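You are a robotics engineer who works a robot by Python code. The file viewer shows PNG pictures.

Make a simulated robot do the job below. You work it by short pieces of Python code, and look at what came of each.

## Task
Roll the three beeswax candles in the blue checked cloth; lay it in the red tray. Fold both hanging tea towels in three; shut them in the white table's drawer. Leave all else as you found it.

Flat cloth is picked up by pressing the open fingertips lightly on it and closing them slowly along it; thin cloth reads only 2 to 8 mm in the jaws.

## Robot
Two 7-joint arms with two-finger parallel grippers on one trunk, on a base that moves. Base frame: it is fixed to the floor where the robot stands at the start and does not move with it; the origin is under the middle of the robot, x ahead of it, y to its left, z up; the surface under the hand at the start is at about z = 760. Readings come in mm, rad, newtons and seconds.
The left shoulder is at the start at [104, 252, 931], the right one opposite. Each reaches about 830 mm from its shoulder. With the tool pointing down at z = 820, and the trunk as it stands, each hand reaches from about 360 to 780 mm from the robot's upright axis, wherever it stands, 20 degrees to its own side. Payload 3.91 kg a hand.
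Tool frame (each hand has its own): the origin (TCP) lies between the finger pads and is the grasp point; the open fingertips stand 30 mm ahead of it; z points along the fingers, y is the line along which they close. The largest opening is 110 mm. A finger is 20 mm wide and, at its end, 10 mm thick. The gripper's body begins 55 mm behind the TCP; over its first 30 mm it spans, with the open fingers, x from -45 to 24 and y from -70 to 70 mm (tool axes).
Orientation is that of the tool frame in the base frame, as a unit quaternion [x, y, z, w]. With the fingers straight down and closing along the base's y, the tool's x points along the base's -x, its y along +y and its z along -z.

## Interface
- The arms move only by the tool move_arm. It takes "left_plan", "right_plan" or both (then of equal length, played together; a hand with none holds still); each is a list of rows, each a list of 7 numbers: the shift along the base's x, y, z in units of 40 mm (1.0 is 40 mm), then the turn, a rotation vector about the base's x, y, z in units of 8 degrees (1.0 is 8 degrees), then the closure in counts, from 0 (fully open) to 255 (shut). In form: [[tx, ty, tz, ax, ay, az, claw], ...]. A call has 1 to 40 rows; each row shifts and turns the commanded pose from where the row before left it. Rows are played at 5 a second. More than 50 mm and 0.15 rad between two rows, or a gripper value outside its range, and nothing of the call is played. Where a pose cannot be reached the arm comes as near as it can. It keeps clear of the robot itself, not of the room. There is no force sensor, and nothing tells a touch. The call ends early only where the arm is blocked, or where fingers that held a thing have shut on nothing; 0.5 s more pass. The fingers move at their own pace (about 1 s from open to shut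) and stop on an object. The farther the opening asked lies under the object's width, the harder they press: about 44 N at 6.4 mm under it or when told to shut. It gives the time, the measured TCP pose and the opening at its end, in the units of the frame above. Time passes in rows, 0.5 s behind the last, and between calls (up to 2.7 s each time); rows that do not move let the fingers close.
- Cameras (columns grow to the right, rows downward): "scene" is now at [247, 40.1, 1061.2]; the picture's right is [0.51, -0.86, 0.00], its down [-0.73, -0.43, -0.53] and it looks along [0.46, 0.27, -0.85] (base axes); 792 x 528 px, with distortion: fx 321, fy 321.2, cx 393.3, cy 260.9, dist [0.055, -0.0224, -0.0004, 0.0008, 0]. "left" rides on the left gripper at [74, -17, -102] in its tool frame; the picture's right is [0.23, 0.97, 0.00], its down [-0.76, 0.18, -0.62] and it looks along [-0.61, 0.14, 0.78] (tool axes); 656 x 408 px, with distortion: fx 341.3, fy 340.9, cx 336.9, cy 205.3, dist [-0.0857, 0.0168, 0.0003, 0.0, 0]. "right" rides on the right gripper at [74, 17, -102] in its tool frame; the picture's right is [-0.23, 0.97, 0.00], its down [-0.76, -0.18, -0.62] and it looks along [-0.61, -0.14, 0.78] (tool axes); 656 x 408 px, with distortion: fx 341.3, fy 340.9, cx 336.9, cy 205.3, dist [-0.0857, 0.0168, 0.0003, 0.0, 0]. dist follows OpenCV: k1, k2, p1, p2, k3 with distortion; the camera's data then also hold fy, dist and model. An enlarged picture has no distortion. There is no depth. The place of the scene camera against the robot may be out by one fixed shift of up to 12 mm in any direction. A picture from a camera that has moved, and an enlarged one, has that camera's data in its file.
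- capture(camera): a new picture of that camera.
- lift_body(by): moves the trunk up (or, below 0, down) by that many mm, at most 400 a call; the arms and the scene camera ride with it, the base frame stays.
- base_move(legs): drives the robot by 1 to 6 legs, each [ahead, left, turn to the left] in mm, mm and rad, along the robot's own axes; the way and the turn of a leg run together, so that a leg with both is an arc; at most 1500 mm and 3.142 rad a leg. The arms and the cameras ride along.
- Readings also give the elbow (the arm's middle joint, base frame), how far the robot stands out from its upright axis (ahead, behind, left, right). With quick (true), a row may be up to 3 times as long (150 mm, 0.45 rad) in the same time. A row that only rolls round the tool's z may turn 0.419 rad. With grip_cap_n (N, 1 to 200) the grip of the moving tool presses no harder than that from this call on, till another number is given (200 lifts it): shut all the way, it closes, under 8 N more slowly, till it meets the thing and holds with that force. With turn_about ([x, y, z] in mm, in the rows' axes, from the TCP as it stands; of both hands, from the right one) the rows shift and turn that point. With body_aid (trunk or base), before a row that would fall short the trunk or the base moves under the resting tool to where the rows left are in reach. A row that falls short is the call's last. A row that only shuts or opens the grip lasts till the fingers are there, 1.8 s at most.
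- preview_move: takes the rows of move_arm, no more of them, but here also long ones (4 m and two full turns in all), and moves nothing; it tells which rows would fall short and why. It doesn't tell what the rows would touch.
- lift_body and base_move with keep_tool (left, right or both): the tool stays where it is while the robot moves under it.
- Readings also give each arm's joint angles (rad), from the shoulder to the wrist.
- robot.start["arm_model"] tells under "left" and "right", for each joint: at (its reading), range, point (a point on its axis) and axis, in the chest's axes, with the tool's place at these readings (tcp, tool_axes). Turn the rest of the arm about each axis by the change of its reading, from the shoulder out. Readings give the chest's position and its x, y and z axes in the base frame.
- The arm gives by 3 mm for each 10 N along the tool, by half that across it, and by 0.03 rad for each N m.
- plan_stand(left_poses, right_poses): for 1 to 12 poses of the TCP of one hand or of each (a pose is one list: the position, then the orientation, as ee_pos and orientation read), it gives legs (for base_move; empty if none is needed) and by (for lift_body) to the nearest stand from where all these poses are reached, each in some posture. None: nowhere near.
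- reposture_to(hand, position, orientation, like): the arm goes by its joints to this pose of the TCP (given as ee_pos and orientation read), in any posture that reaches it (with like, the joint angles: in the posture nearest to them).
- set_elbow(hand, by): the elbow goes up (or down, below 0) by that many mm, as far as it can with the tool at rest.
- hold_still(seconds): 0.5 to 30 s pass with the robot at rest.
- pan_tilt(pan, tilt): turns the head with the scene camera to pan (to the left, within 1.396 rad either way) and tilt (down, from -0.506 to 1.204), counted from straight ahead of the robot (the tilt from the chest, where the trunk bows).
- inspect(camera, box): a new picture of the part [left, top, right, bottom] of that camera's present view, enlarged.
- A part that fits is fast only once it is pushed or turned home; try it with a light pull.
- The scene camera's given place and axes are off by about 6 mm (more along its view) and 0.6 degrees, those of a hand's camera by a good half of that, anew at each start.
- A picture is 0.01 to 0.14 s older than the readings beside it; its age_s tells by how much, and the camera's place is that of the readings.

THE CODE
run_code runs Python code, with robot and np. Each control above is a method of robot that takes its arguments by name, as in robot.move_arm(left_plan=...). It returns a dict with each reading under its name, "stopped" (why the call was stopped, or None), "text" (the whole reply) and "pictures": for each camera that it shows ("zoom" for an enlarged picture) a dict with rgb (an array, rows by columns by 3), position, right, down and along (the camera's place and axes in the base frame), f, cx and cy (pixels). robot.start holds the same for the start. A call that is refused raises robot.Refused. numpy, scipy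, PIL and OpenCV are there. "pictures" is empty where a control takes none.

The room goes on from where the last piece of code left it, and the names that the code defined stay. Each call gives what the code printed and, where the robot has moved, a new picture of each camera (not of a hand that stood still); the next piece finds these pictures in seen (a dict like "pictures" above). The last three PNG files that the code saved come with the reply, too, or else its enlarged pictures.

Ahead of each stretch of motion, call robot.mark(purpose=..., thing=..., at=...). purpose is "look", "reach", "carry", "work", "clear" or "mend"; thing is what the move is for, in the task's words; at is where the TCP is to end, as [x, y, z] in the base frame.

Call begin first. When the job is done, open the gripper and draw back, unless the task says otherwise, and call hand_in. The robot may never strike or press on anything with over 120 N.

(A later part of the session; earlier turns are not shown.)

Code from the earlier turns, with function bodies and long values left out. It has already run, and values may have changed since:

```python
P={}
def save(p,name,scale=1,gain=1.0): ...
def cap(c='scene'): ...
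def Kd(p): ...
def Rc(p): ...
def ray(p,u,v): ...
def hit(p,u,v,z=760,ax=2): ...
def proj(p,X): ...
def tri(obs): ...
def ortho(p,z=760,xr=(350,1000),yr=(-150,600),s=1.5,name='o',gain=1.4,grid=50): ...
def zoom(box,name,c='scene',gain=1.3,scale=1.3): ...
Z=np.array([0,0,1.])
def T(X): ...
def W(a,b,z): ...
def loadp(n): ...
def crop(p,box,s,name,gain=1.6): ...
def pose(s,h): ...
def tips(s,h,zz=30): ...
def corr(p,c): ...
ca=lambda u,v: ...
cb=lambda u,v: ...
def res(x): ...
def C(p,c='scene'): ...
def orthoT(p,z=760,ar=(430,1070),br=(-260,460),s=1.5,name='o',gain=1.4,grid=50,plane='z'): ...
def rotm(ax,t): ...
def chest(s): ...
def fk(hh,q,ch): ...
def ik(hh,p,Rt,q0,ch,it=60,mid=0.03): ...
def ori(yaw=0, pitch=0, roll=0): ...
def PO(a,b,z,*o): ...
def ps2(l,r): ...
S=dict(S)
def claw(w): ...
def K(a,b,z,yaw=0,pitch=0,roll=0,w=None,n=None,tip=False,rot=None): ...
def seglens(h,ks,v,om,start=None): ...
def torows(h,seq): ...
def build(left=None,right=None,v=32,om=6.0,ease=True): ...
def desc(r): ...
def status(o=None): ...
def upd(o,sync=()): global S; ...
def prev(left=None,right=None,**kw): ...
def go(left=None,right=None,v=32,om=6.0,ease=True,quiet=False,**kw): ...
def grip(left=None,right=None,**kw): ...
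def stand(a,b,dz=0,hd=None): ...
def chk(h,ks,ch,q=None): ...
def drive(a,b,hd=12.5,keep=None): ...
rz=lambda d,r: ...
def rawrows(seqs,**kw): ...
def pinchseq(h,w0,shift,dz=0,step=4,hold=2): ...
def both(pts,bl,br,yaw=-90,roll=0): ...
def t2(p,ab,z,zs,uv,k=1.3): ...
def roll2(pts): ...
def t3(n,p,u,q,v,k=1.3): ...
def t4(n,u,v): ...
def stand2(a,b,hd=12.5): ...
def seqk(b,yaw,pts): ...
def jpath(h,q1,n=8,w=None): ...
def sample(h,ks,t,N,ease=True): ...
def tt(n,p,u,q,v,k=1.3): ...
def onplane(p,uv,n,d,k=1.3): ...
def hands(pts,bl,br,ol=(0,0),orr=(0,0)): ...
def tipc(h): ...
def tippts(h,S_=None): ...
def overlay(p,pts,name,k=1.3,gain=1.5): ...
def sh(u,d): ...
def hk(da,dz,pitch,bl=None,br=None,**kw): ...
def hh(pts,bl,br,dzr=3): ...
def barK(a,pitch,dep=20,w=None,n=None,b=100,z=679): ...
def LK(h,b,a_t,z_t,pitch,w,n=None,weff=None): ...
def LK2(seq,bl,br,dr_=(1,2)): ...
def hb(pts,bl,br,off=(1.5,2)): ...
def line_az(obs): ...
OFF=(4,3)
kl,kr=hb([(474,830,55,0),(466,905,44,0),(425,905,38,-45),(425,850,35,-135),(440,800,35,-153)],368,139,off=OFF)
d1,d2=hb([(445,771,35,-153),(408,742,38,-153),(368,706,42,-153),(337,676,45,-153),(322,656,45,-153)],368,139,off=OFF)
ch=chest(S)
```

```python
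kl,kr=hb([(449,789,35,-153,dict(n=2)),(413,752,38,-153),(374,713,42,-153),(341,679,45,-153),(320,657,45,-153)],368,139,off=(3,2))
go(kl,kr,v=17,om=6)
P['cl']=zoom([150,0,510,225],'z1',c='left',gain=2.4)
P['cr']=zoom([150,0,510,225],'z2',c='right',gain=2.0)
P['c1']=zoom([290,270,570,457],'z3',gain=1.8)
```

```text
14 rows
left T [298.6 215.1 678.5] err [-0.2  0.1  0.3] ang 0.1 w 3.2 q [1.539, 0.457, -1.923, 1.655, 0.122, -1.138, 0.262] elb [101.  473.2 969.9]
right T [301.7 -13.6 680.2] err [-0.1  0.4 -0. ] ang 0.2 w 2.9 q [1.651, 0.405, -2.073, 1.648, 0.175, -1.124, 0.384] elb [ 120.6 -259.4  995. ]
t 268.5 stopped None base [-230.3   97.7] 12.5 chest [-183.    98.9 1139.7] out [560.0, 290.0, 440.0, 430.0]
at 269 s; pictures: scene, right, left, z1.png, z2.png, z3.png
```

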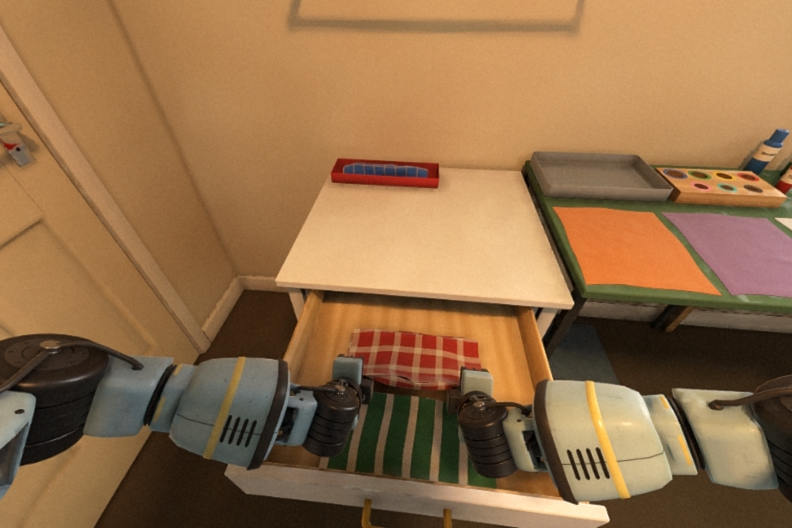

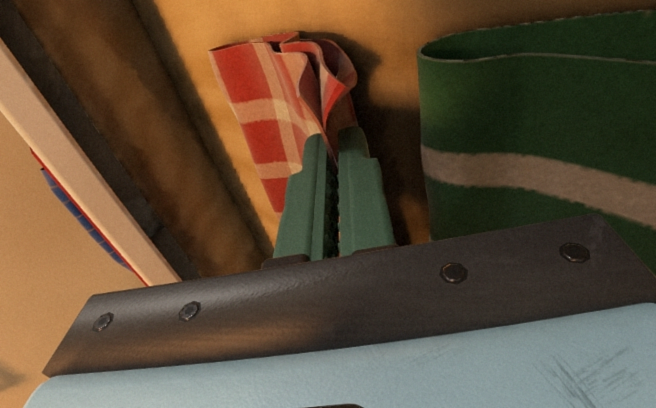

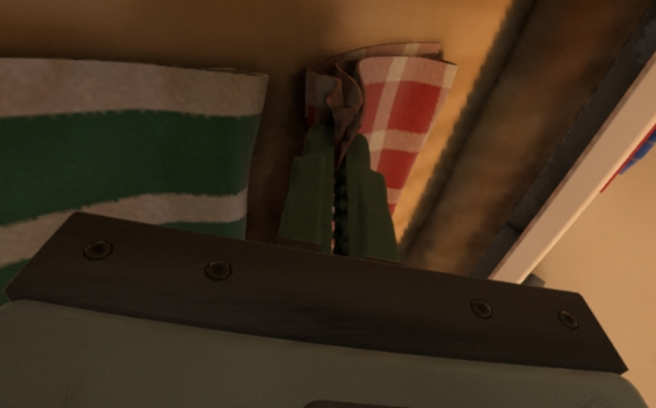

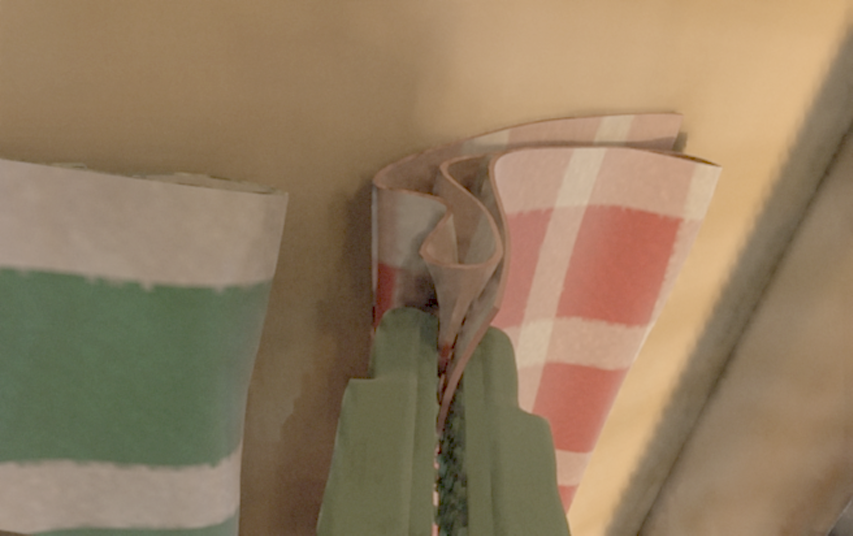

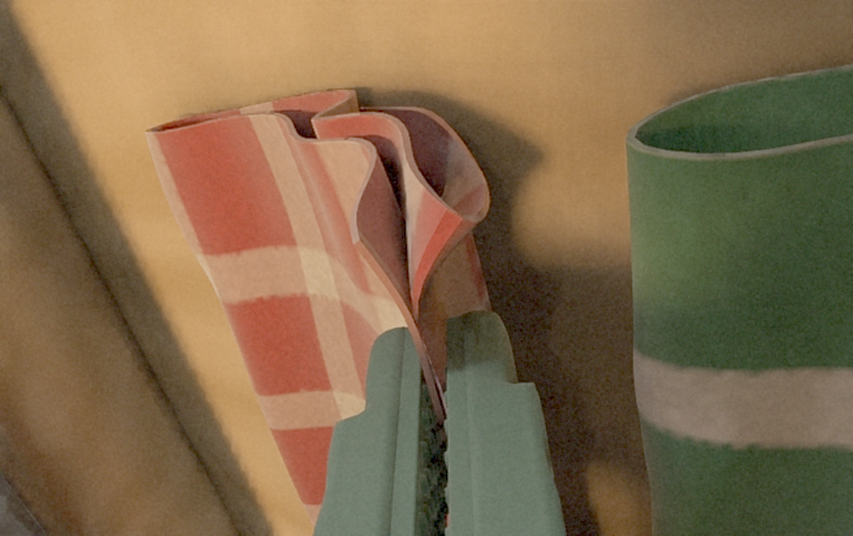

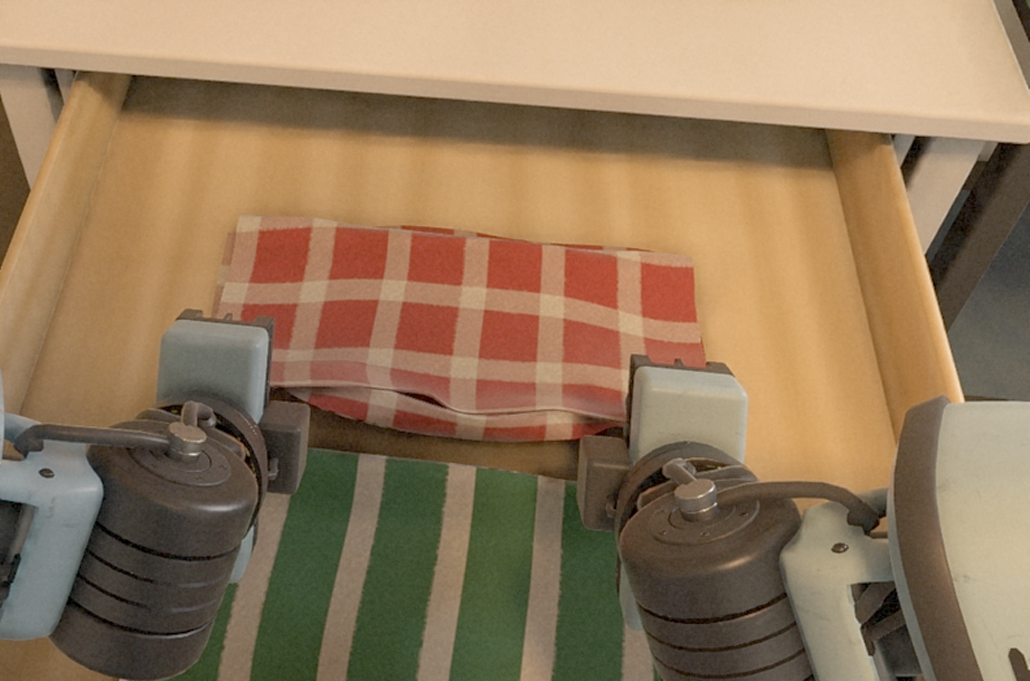

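```python
print('far',[T(onplane(P['c1'],uv,Z,645)).round() for uv in ((240,216),(420,227),(560,245),(692,256))])
print('free L',T(onplane(P['c1'],(226,234),Z,638)).round(),T(onplane(P['cl'],(682,114),Z,637)).round(), 'crease2 L',T(onplane(P['cl'],(720,167),Z,645)).round())
print('crease2 R',T(onplane(P['cr'],(147,130),Z,645)).round())
print('wave L',T(onplane(P['cl'],(373,185),Z,640)).round(),'green far L',T(onplane(P['cl'],(287,192),Z,643)).round(),'green far R',T(onplane(P['cr'],(628,140),Z,645)).round())
print('mid near',T(onplane(P['c1'],(500,441),Z,645)).round())
P['cl2']=zoom([270,20,470,145],'z1',c='left',gain=2.6)
P['cr2']=zoom([190,10,390,135],'z2',c='right',gain=2.2)
orthoT(cap('scene'),z=643,ar=(100,520),br=(-180,380),s=2,name='o')
```

```text
far [array([428., 247., 645.]), array([431., 129., 645.]), array([426.,  39., 645.]), array([426., -45., 645.])]
free L [418. 255. 638.] [413. 257. 637.] crease2 L [430. 246. 645.]
crease2 R [444. -53. 645.]
wave L [308. 246. 640.] green far L [288. 247. 643.] green far R [287. -53. 645.]
mid near [293.  73. 645.]
at 269 s; pictures: z1.png, z2.png, o.png
```

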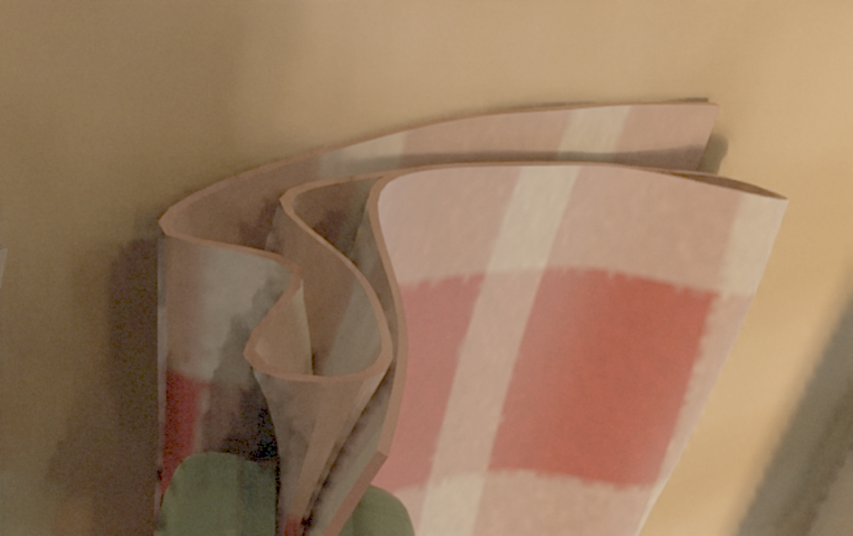

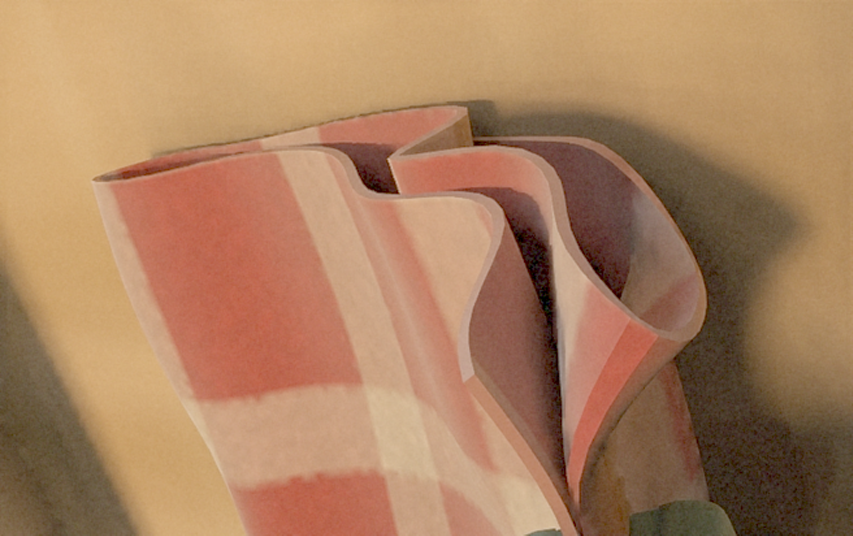

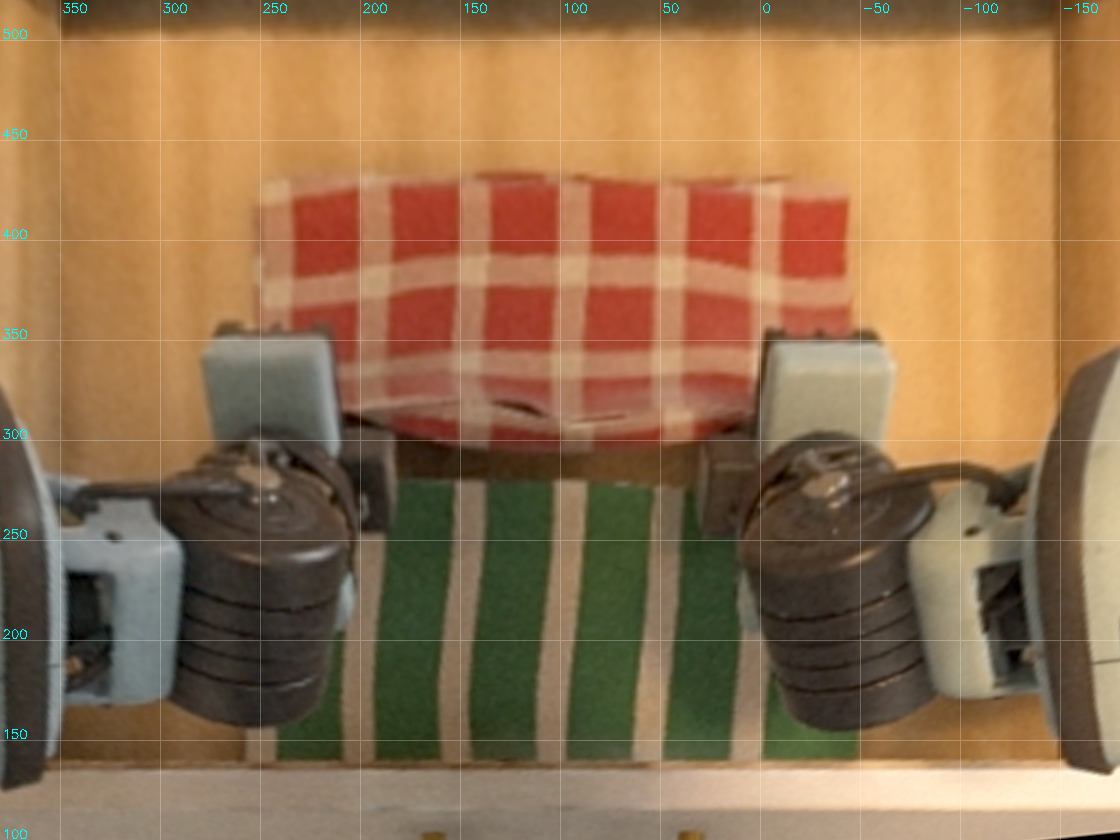

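```python
robot.mark(purpose='carry',thing='red tea towel',at=list(W(270,100,688)))
kl,kr=hb([(306,675,46,-153),(290,668,48,-153)],368,139,off=(3,2))
go(kl,kr,v=10)
P['cl2']=zoom([240,10,480,160],'z1',c='left',gain=2.6)
P['cr2']=zoom([170,10,410,160],'z2',c='right',gain=2.2)
orthoT(cap('scene'),z=643,ar=(100,520),br=(-180,380),s=2,name='o')
```

```text
5 rows
left T [267.8 214.5 687.8] err [ 0.1 -0.5 -0.3] ang 0.3 w 3.2 q [1.506, 0.49, -1.934, 1.775, 0.012, -1.25, 0.311] elb [ 90.8 483.7 962.9]
right T [270.8 -14.  690.1] err [ 0.1 -0.   0. ] ang 0.1 w 2.9 q [1.637, 0.433, -2.096, 1.772, 0.077, -1.243, 0.452] elb [ 115.7 -268.4  991.1]
t 270.0 stopped None base [-230.4   97.7] 12.5 chest [-183.    98.9 1139.8] out [530.0, 290.0, 450.0, 440.0]
at 270 s; pictures: scene, right, left, z1.png, z2.png, o.png
```

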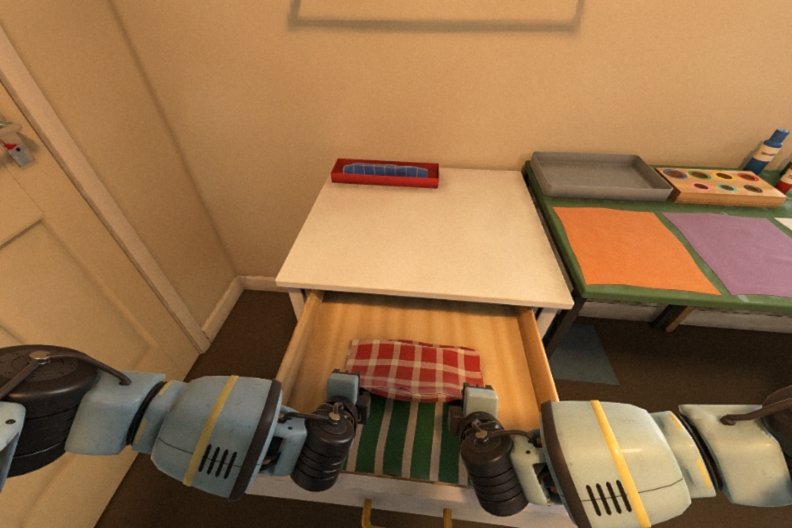

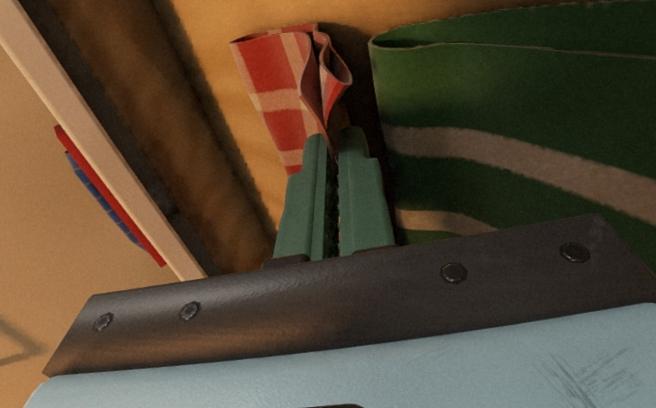

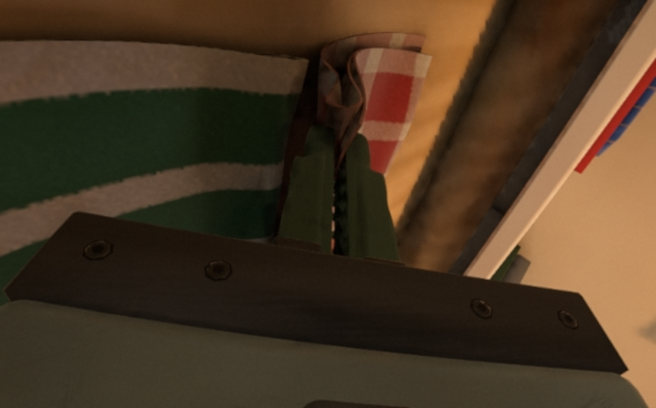

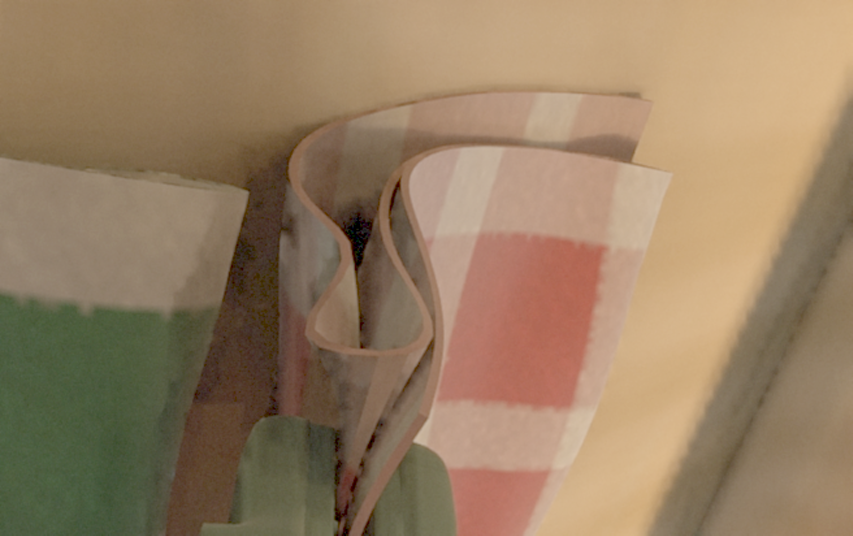

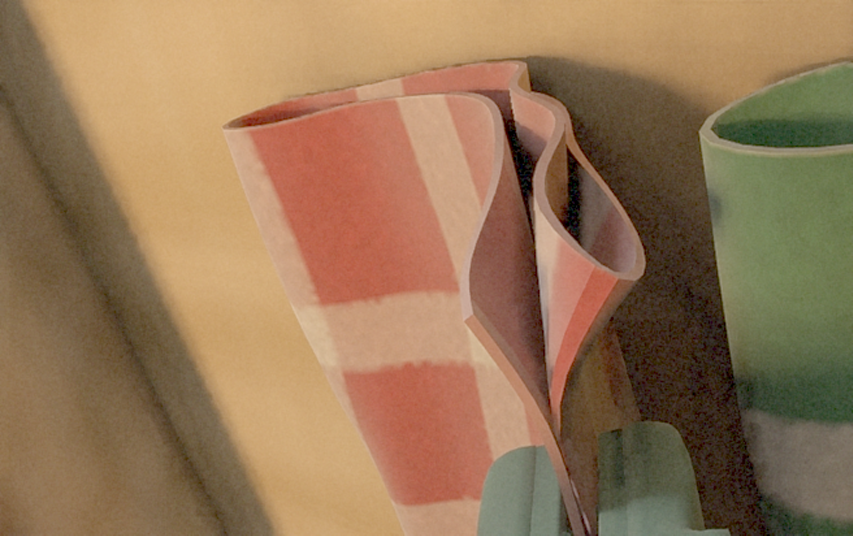

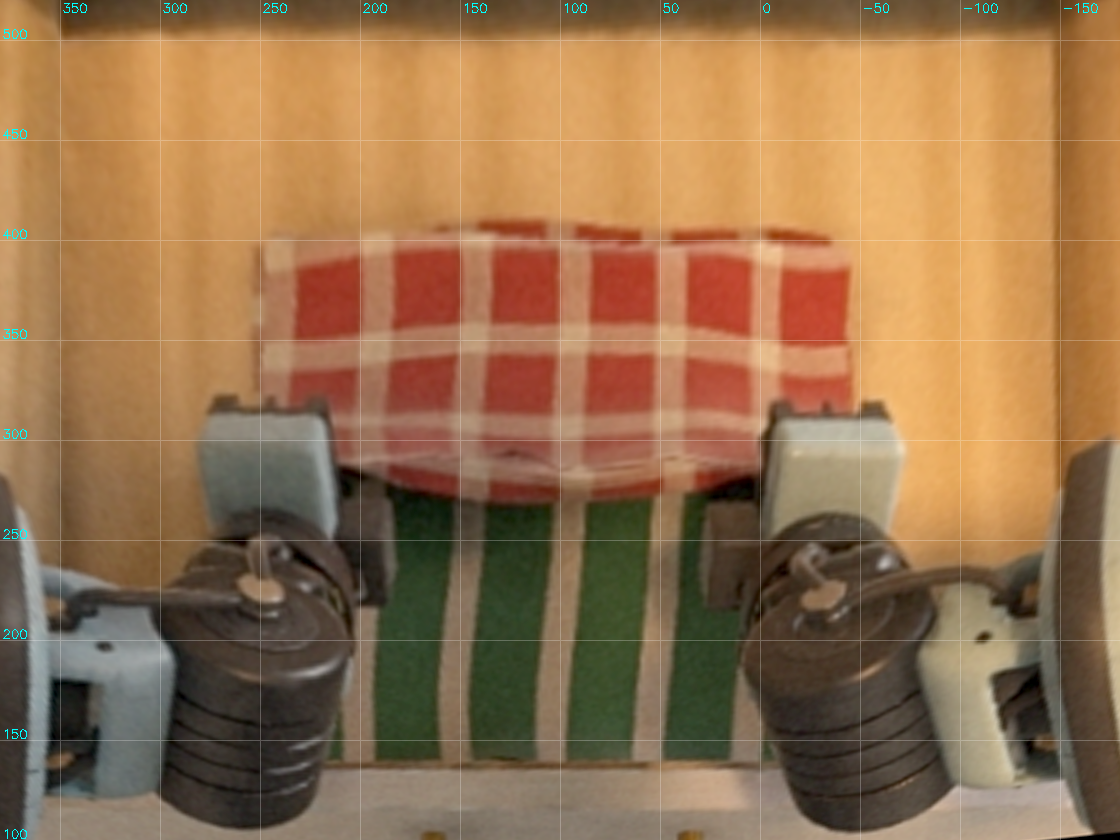

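```python
robot.mark(purpose='mend',thing='red tea towel',at=list(W(314,100,678)))
kl,kr=hb([(335,715,42,-153),(395,775,33,-153),(440,806,27,-153),(455,805,25,-153)],368,139,off=(3,2))
go(kl,kr,v=20,om=6)
P['cl']=zoom([190,0,430,150],'z1',c='left',gain=2.4)
P['cr']=zoom([240,0,480,150],'z2',c='right',gain=2.0)
P['c1']=zoom([300,240,570,420],'z3',gain=1.8)
```

```text
12 rows
left T [442.3 214.6 831.8] err [ 0.  -0.4 -0.4] ang 0.4 w 3.2 q [1.894, 0.333, -1.712, 1.223, 1.108, -1.086, -0.525] elb [ 154.2  431.9 1076.1]
right T [446.  -12.7 833.8] err [ 0.7  1.3 -0.4] ang 0.3 w 2.9 q [1.993, 0.298, -1.885, 1.201, 1.236, -0.998, -0.489] elb [ 160.7 -223.  1103. ]
t 273.2 stopped None base [-230.4   97.7] 12.5 chest [-182.9   98.8 1139.5] out [700.0, 290.0, 400.0, 400.0]
at 274 s; pictures: scene, right, left, z1.png, z2.png, z3.png
```

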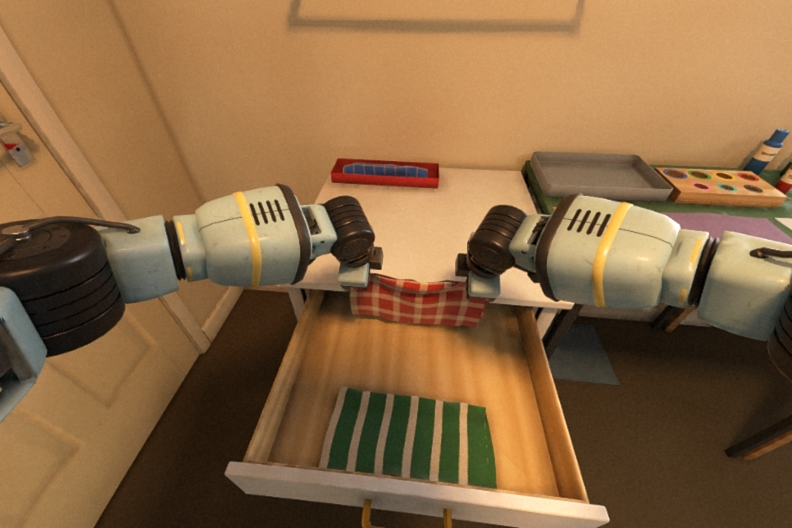

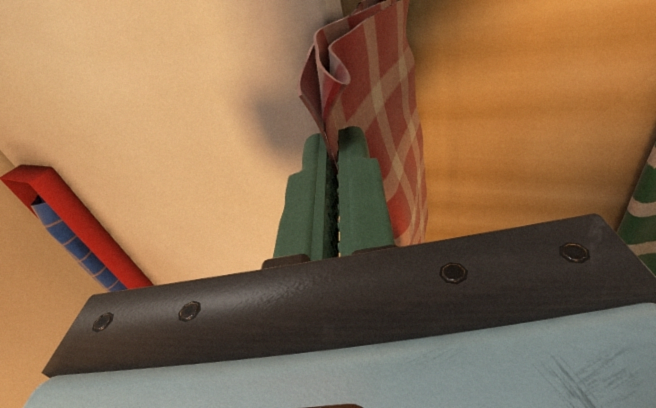

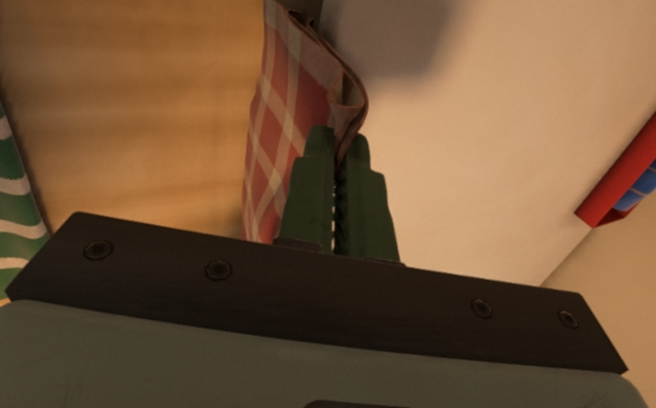

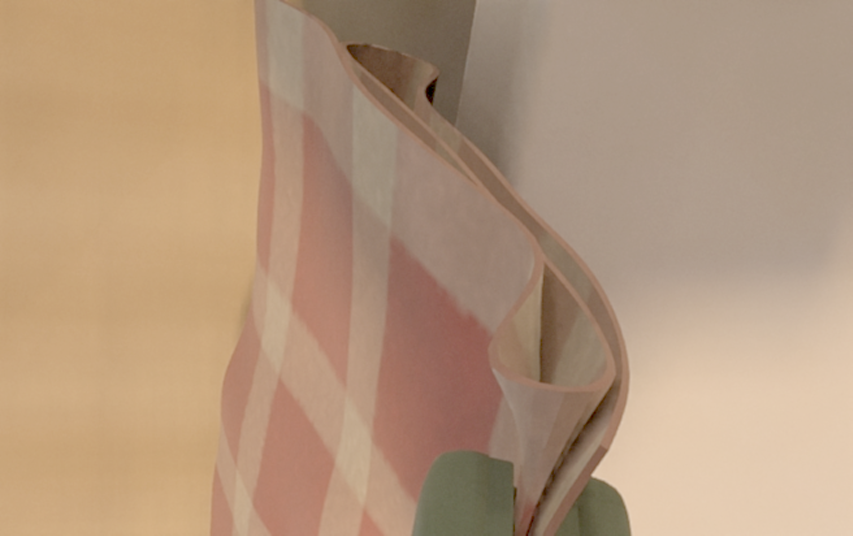

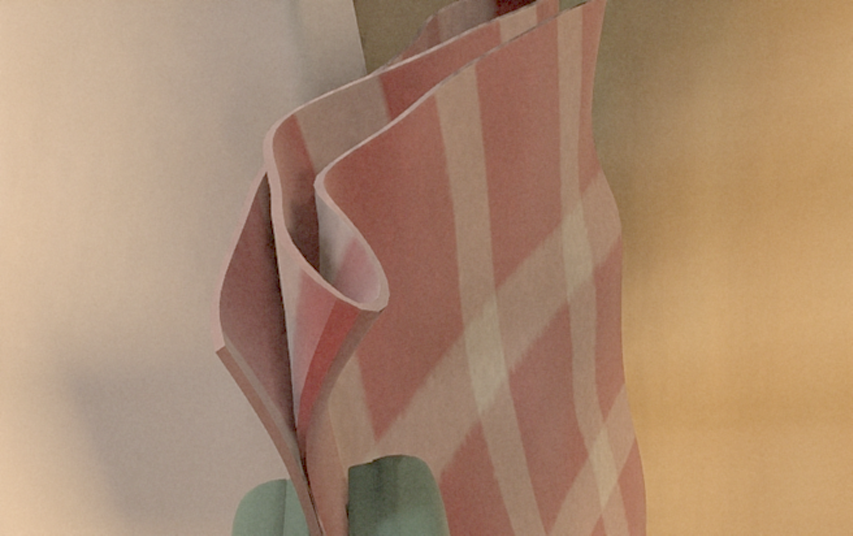

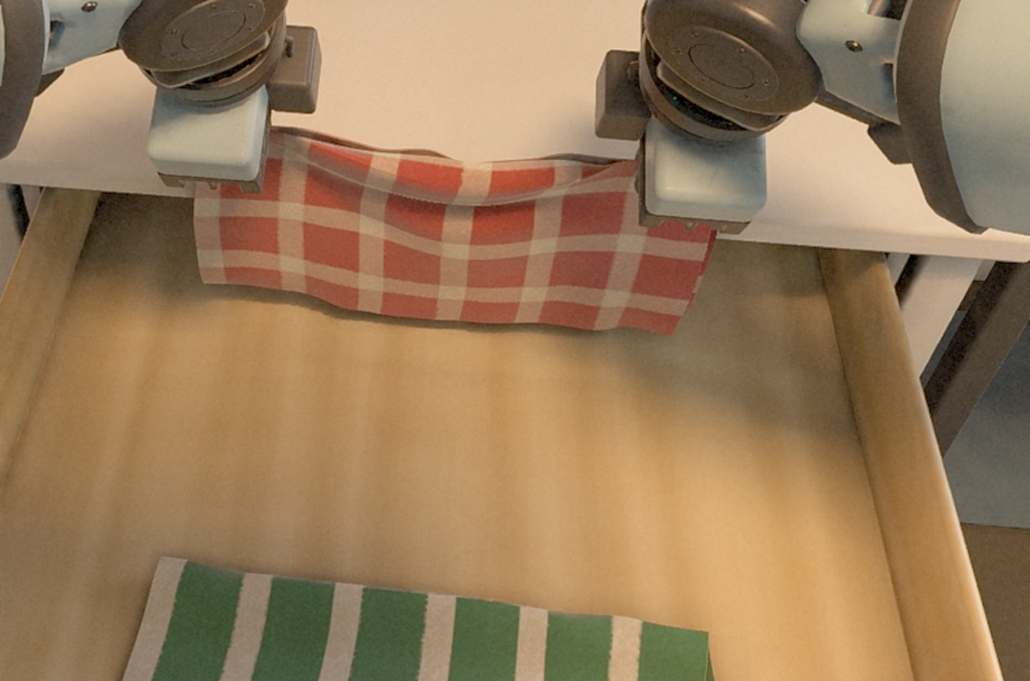

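```python
robot.mark(purpose='carry',thing='red tea towel',at=list(W(316,100,678)))
kl,kr=hb([(454,795,26,-153),(424,760,33,-153),(390,720,41,-153),(356,682,46,-153),(337,657,47,-153)],369,138,off=(3,2))
go(kl,kr,v=17,om=6)
P['cl2']=zoom([240,10,480,160],'z1',c='left',gain=2.6)
P['cr2']=zoom([170,10,410,160],'z2',c='right',gain=2.2)
orthoT(cap('scene'),z=643,ar=(100,520),br=(-180,380),s=2,name='o')
```

```text
13 rows
left T [315.  215.8 676.6] err [-0.1 -0.2 -0.9] ang 0.2 w 3.2 q [1.527, 0.443, -1.908, 1.593, 0.091, -1.103, 0.262] elb [100.8 468.3 966.9]
right T [318.1 -14.7 679.4] err [ 0.   0.3 -0.1] ang 0.3 w 2.9 q [1.649, 0.391, -2.073, 1.59, 0.152, -1.087, 0.391] elb [ 121.6 -255.3  995. ]
t 277.3 stopped None base [-230.4   97.7] 12.5 chest [-183.4   99.  1140.2] out [580.0, 290.0, 440.0, 430.0]
at 277 s; pictures: scene, right, left, z1.png, z2.png, o.png
```

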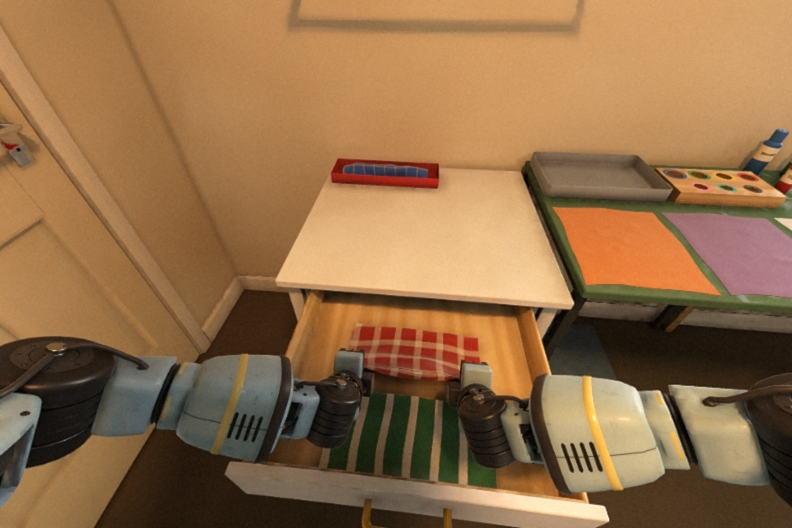

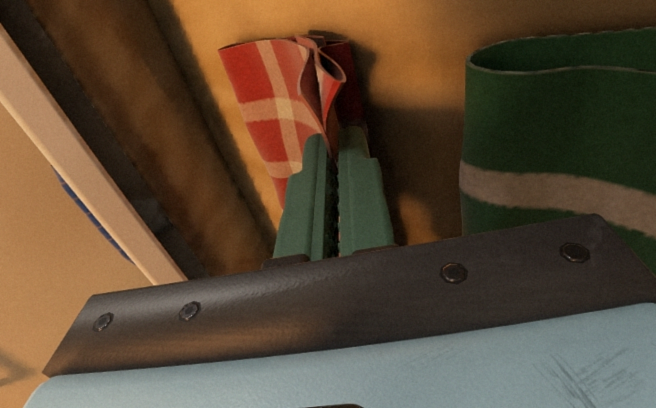

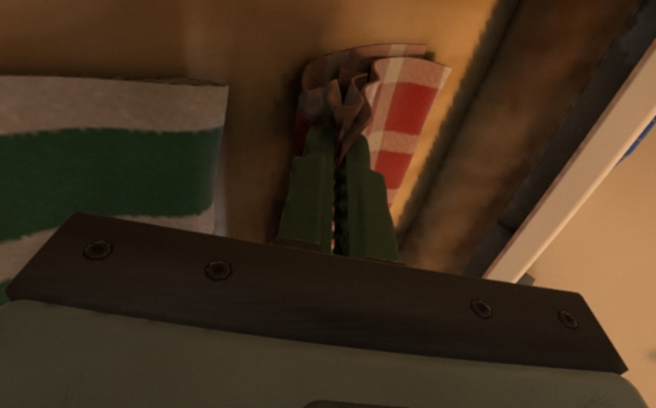

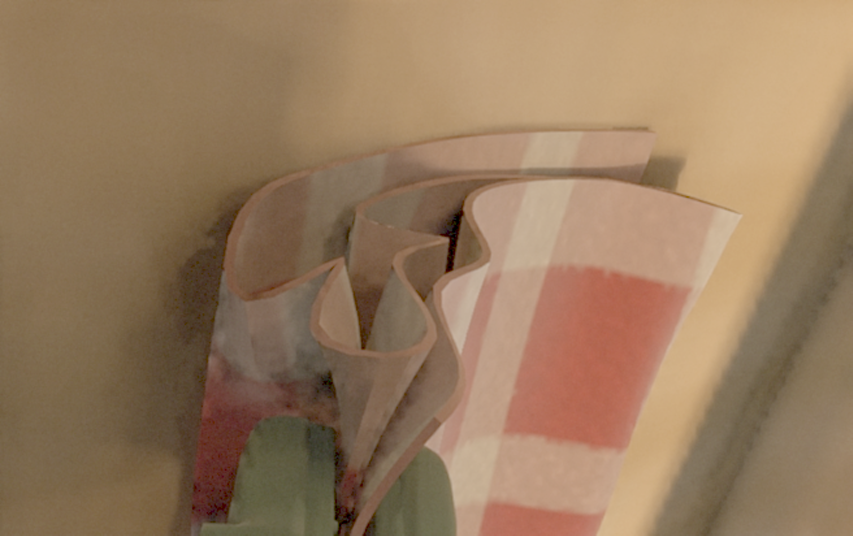

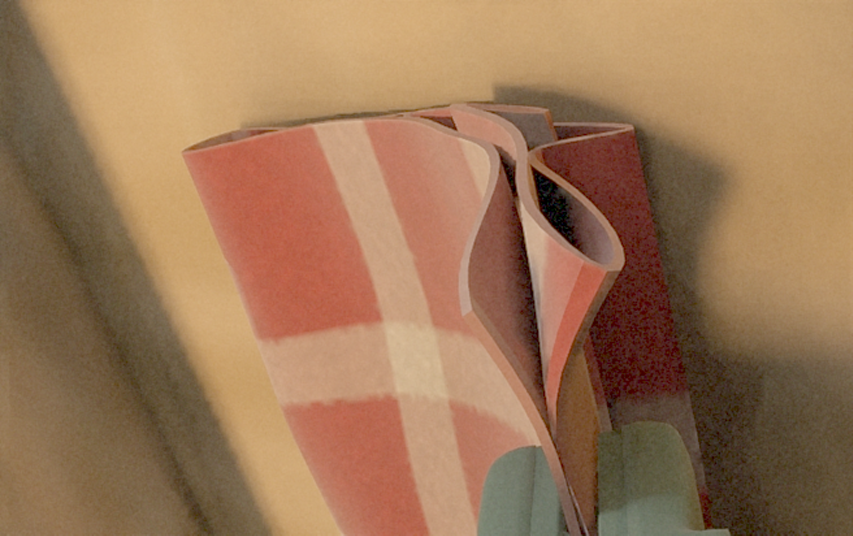

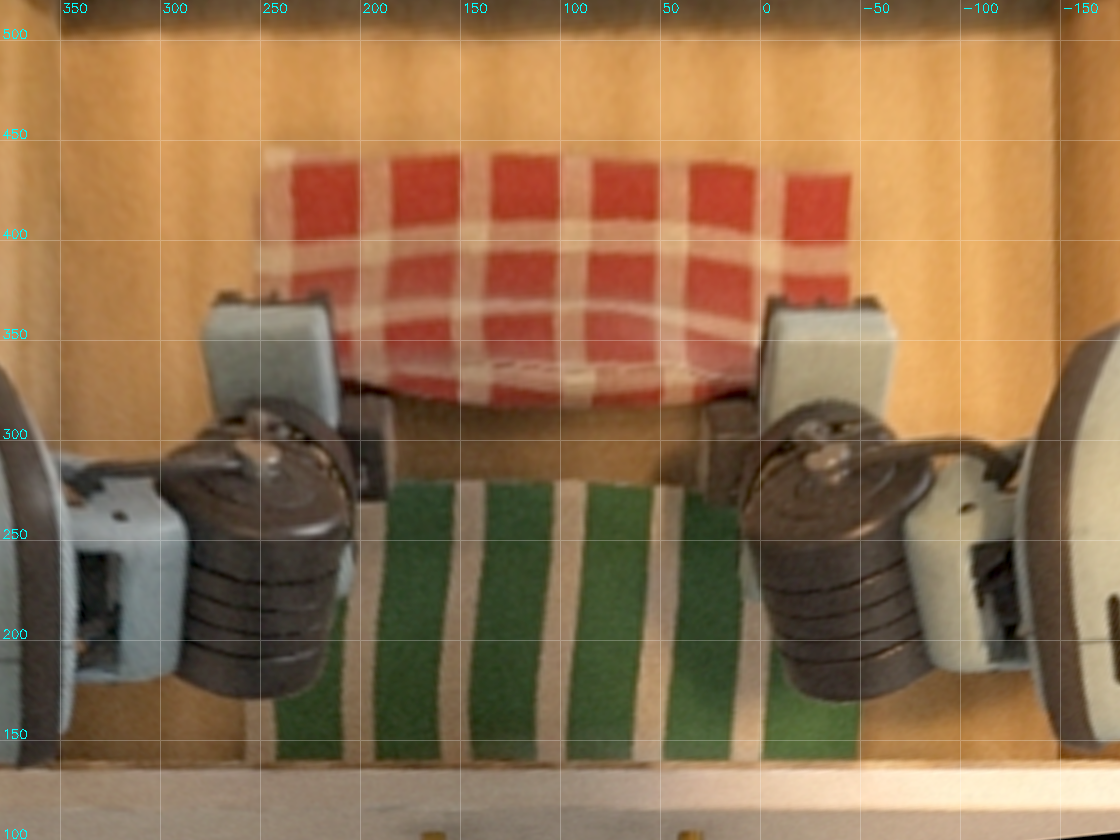

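```python
print('L free',T(onplane(P['cl2'],(655,131),Z,637)).round(),'crease',[T(onplane(P['cl2'],(741,213),Z,z_)).round() for z_ in (642,648,654)],'crease shadow',T(onplane(P['cl2'],(686,158),Z,636)).round(),'bulge',T(onplane(P['cl2'],(228,255),Z,643)).round())
print('R free',T(onplane(P['cr2'],(245,126),Z,639)).round(),'crease',[T(onplane(P['cr2'],(183,152),Z,z_)).round() for z_ in (644,650)],'bulge',T(onplane(P['cr2'],(633,128),Z,648)).round())
P['c1']=zoom([330,300,500,413],'z3',gain=1.8)
tt('L free',P['cl2'],(655,131),P['c1'],(125,200))
```

```text
L free [419. 256. 637.] crease [array([455., 243., 642.]), array([440., 246., 648.]), array([425., 249., 654.])] crease shadow [436. 251. 636.] bulge [320. 246. 643.]
R free [439. -56. 639.] crease [array([457., -53., 644.]), array([443., -55., 650.])] bulge [331. -59. 648.]
L free [419.9 256.3 636.7] [2.2, 0.8]
at 277 s; pictures: z3.png
```

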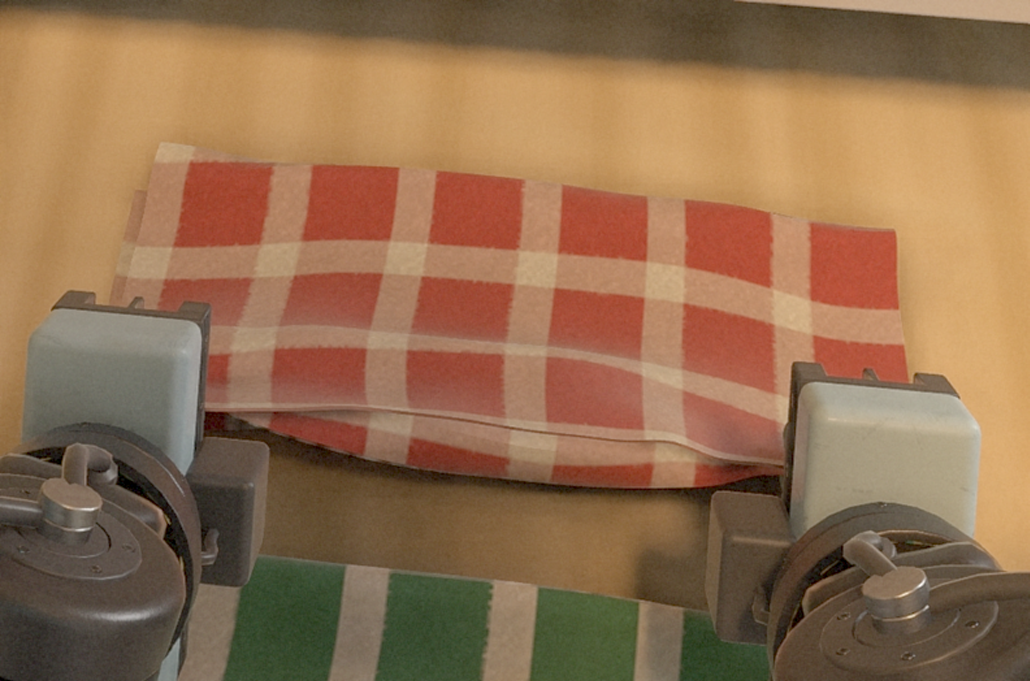

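```python
kl,kr=hb([(326,661,48,-153),(313,660,50,-153)],369,138,off=(1,2))
go(kl,kr,v=6)
P['cl2']=zoom([240,10,480,160],'z1',c='left',gain=2.6)
P['cr2']=zoom([170,10,410,160],'z2',c='right',gain=2.2)
P['c1']=zoom([325,305,505,425],'z3',gain=1.8)
print('far',[T(onplane(P['c1'],uv,Z,645)).round() for uv in ((200,150),(800,200))])
```

```text
5 rows
left T [290.  215.6 679.2] err [ 0.  -0.4 -0.1] ang 0.2 w 3.2 q [1.487, 0.469, -1.916, 1.679, -0.024, -1.187, 0.314] elb [ 91.4 476.4 958. ]
right T [291.2 -14.5 681.2] err [ 0.2  0.5 -0.1] ang 0.4 w 2.9 q [1.611, 0.412, -2.08, 1.679, 0.045, -1.203, 0.447] elb [ 114.1 -261.9  984.1]
t 278.8 stopped None base [-230.4   97.7] 12.5 chest [-183.5   99.  1140.2] out [550.0, 290.0, 450.0, 440.0]
far [array([422., 233., 645.]), array([422., -16., 645.])]
at 279 s; pictures: scene, right, left, z1.png, z2.png, z3.png
```

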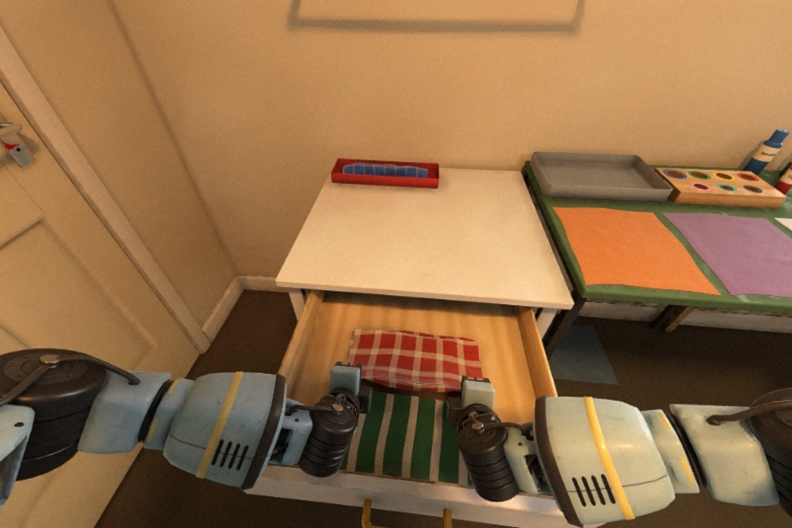

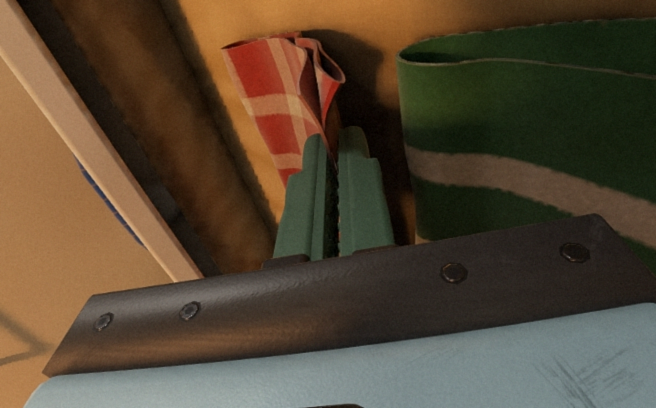

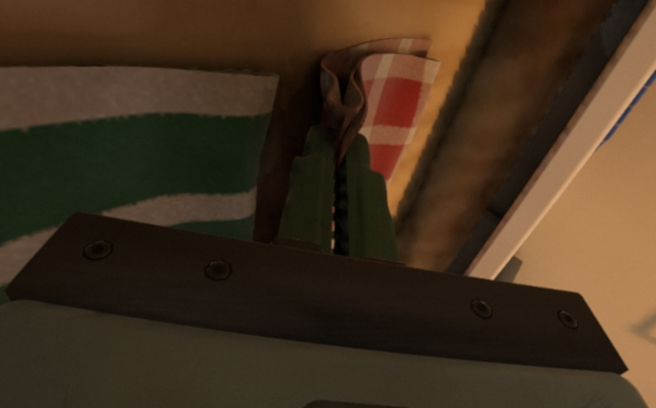

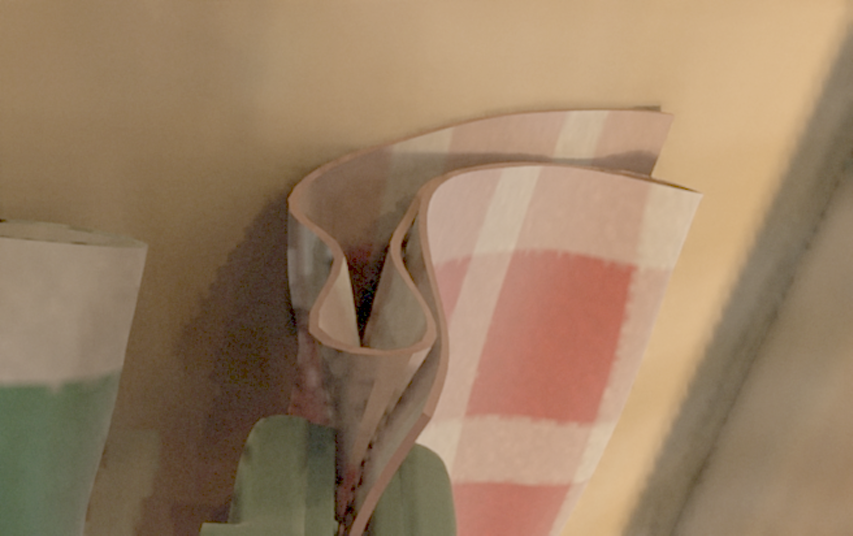

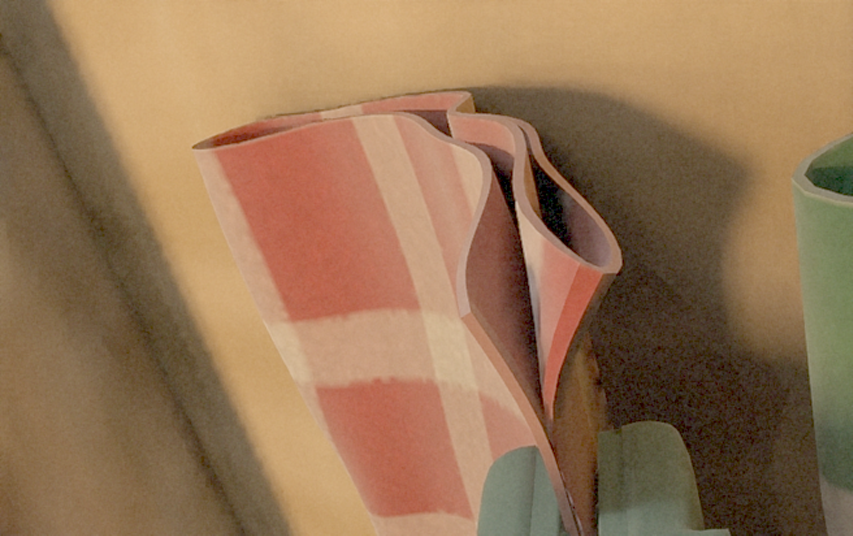

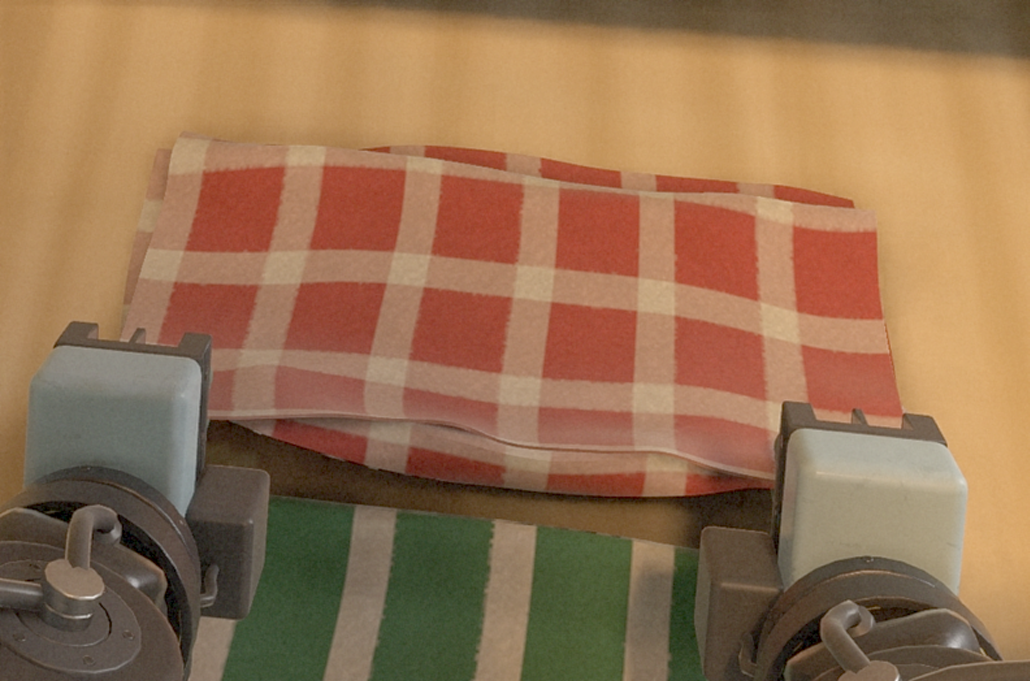

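```python
robot.mark(purpose='clear',thing='red tea towel',at=list(W(235,100,770)))
kl,kr=hb([(315,666,50,-153,dict(w=18,n=3)),(292,682,50,-153,dict(n=3)),(262,745,46,-153)],369,138,off=(1,2))
go(kl,kr,v=24)
P['cl2']=zoom([180,0,540,225],'z1',c='left',gain=2.6)
P['cr2']=zoom([130,0,490,225],'z2',c='right',gain=2.2)
orthoT(cap('scene'),z=643,ar=(100,520),br=(-180,380),s=2,name='o')
```

```text
9 rows
left T [239.7 215.8 765.4] err [-0.7 -0.2 -0.4] ang 0.5 w 18.0 q [1.611, 0.578, -1.887, 2.066, 0.145, -1.419, 0.246] elb [ 96.5 509.3 997.2]
right T [241.6 -14.3 768.1] err [0.2 0.7 0.3] ang 0.3 w 18.0 q [1.759, 0.513, -2.047, 2.061, 0.211, -1.41, 0.389] elb [ 121.5 -293.3 1031. ]
t 281.2 stopped None base [-230.4   97.7] 12.5 chest [-183.3   99.  1139.7] out [510.0, 290.0, 480.0, 460.0]
at 281 s; pictures: scene, right, left, z1.png, z2.png, o.png
```

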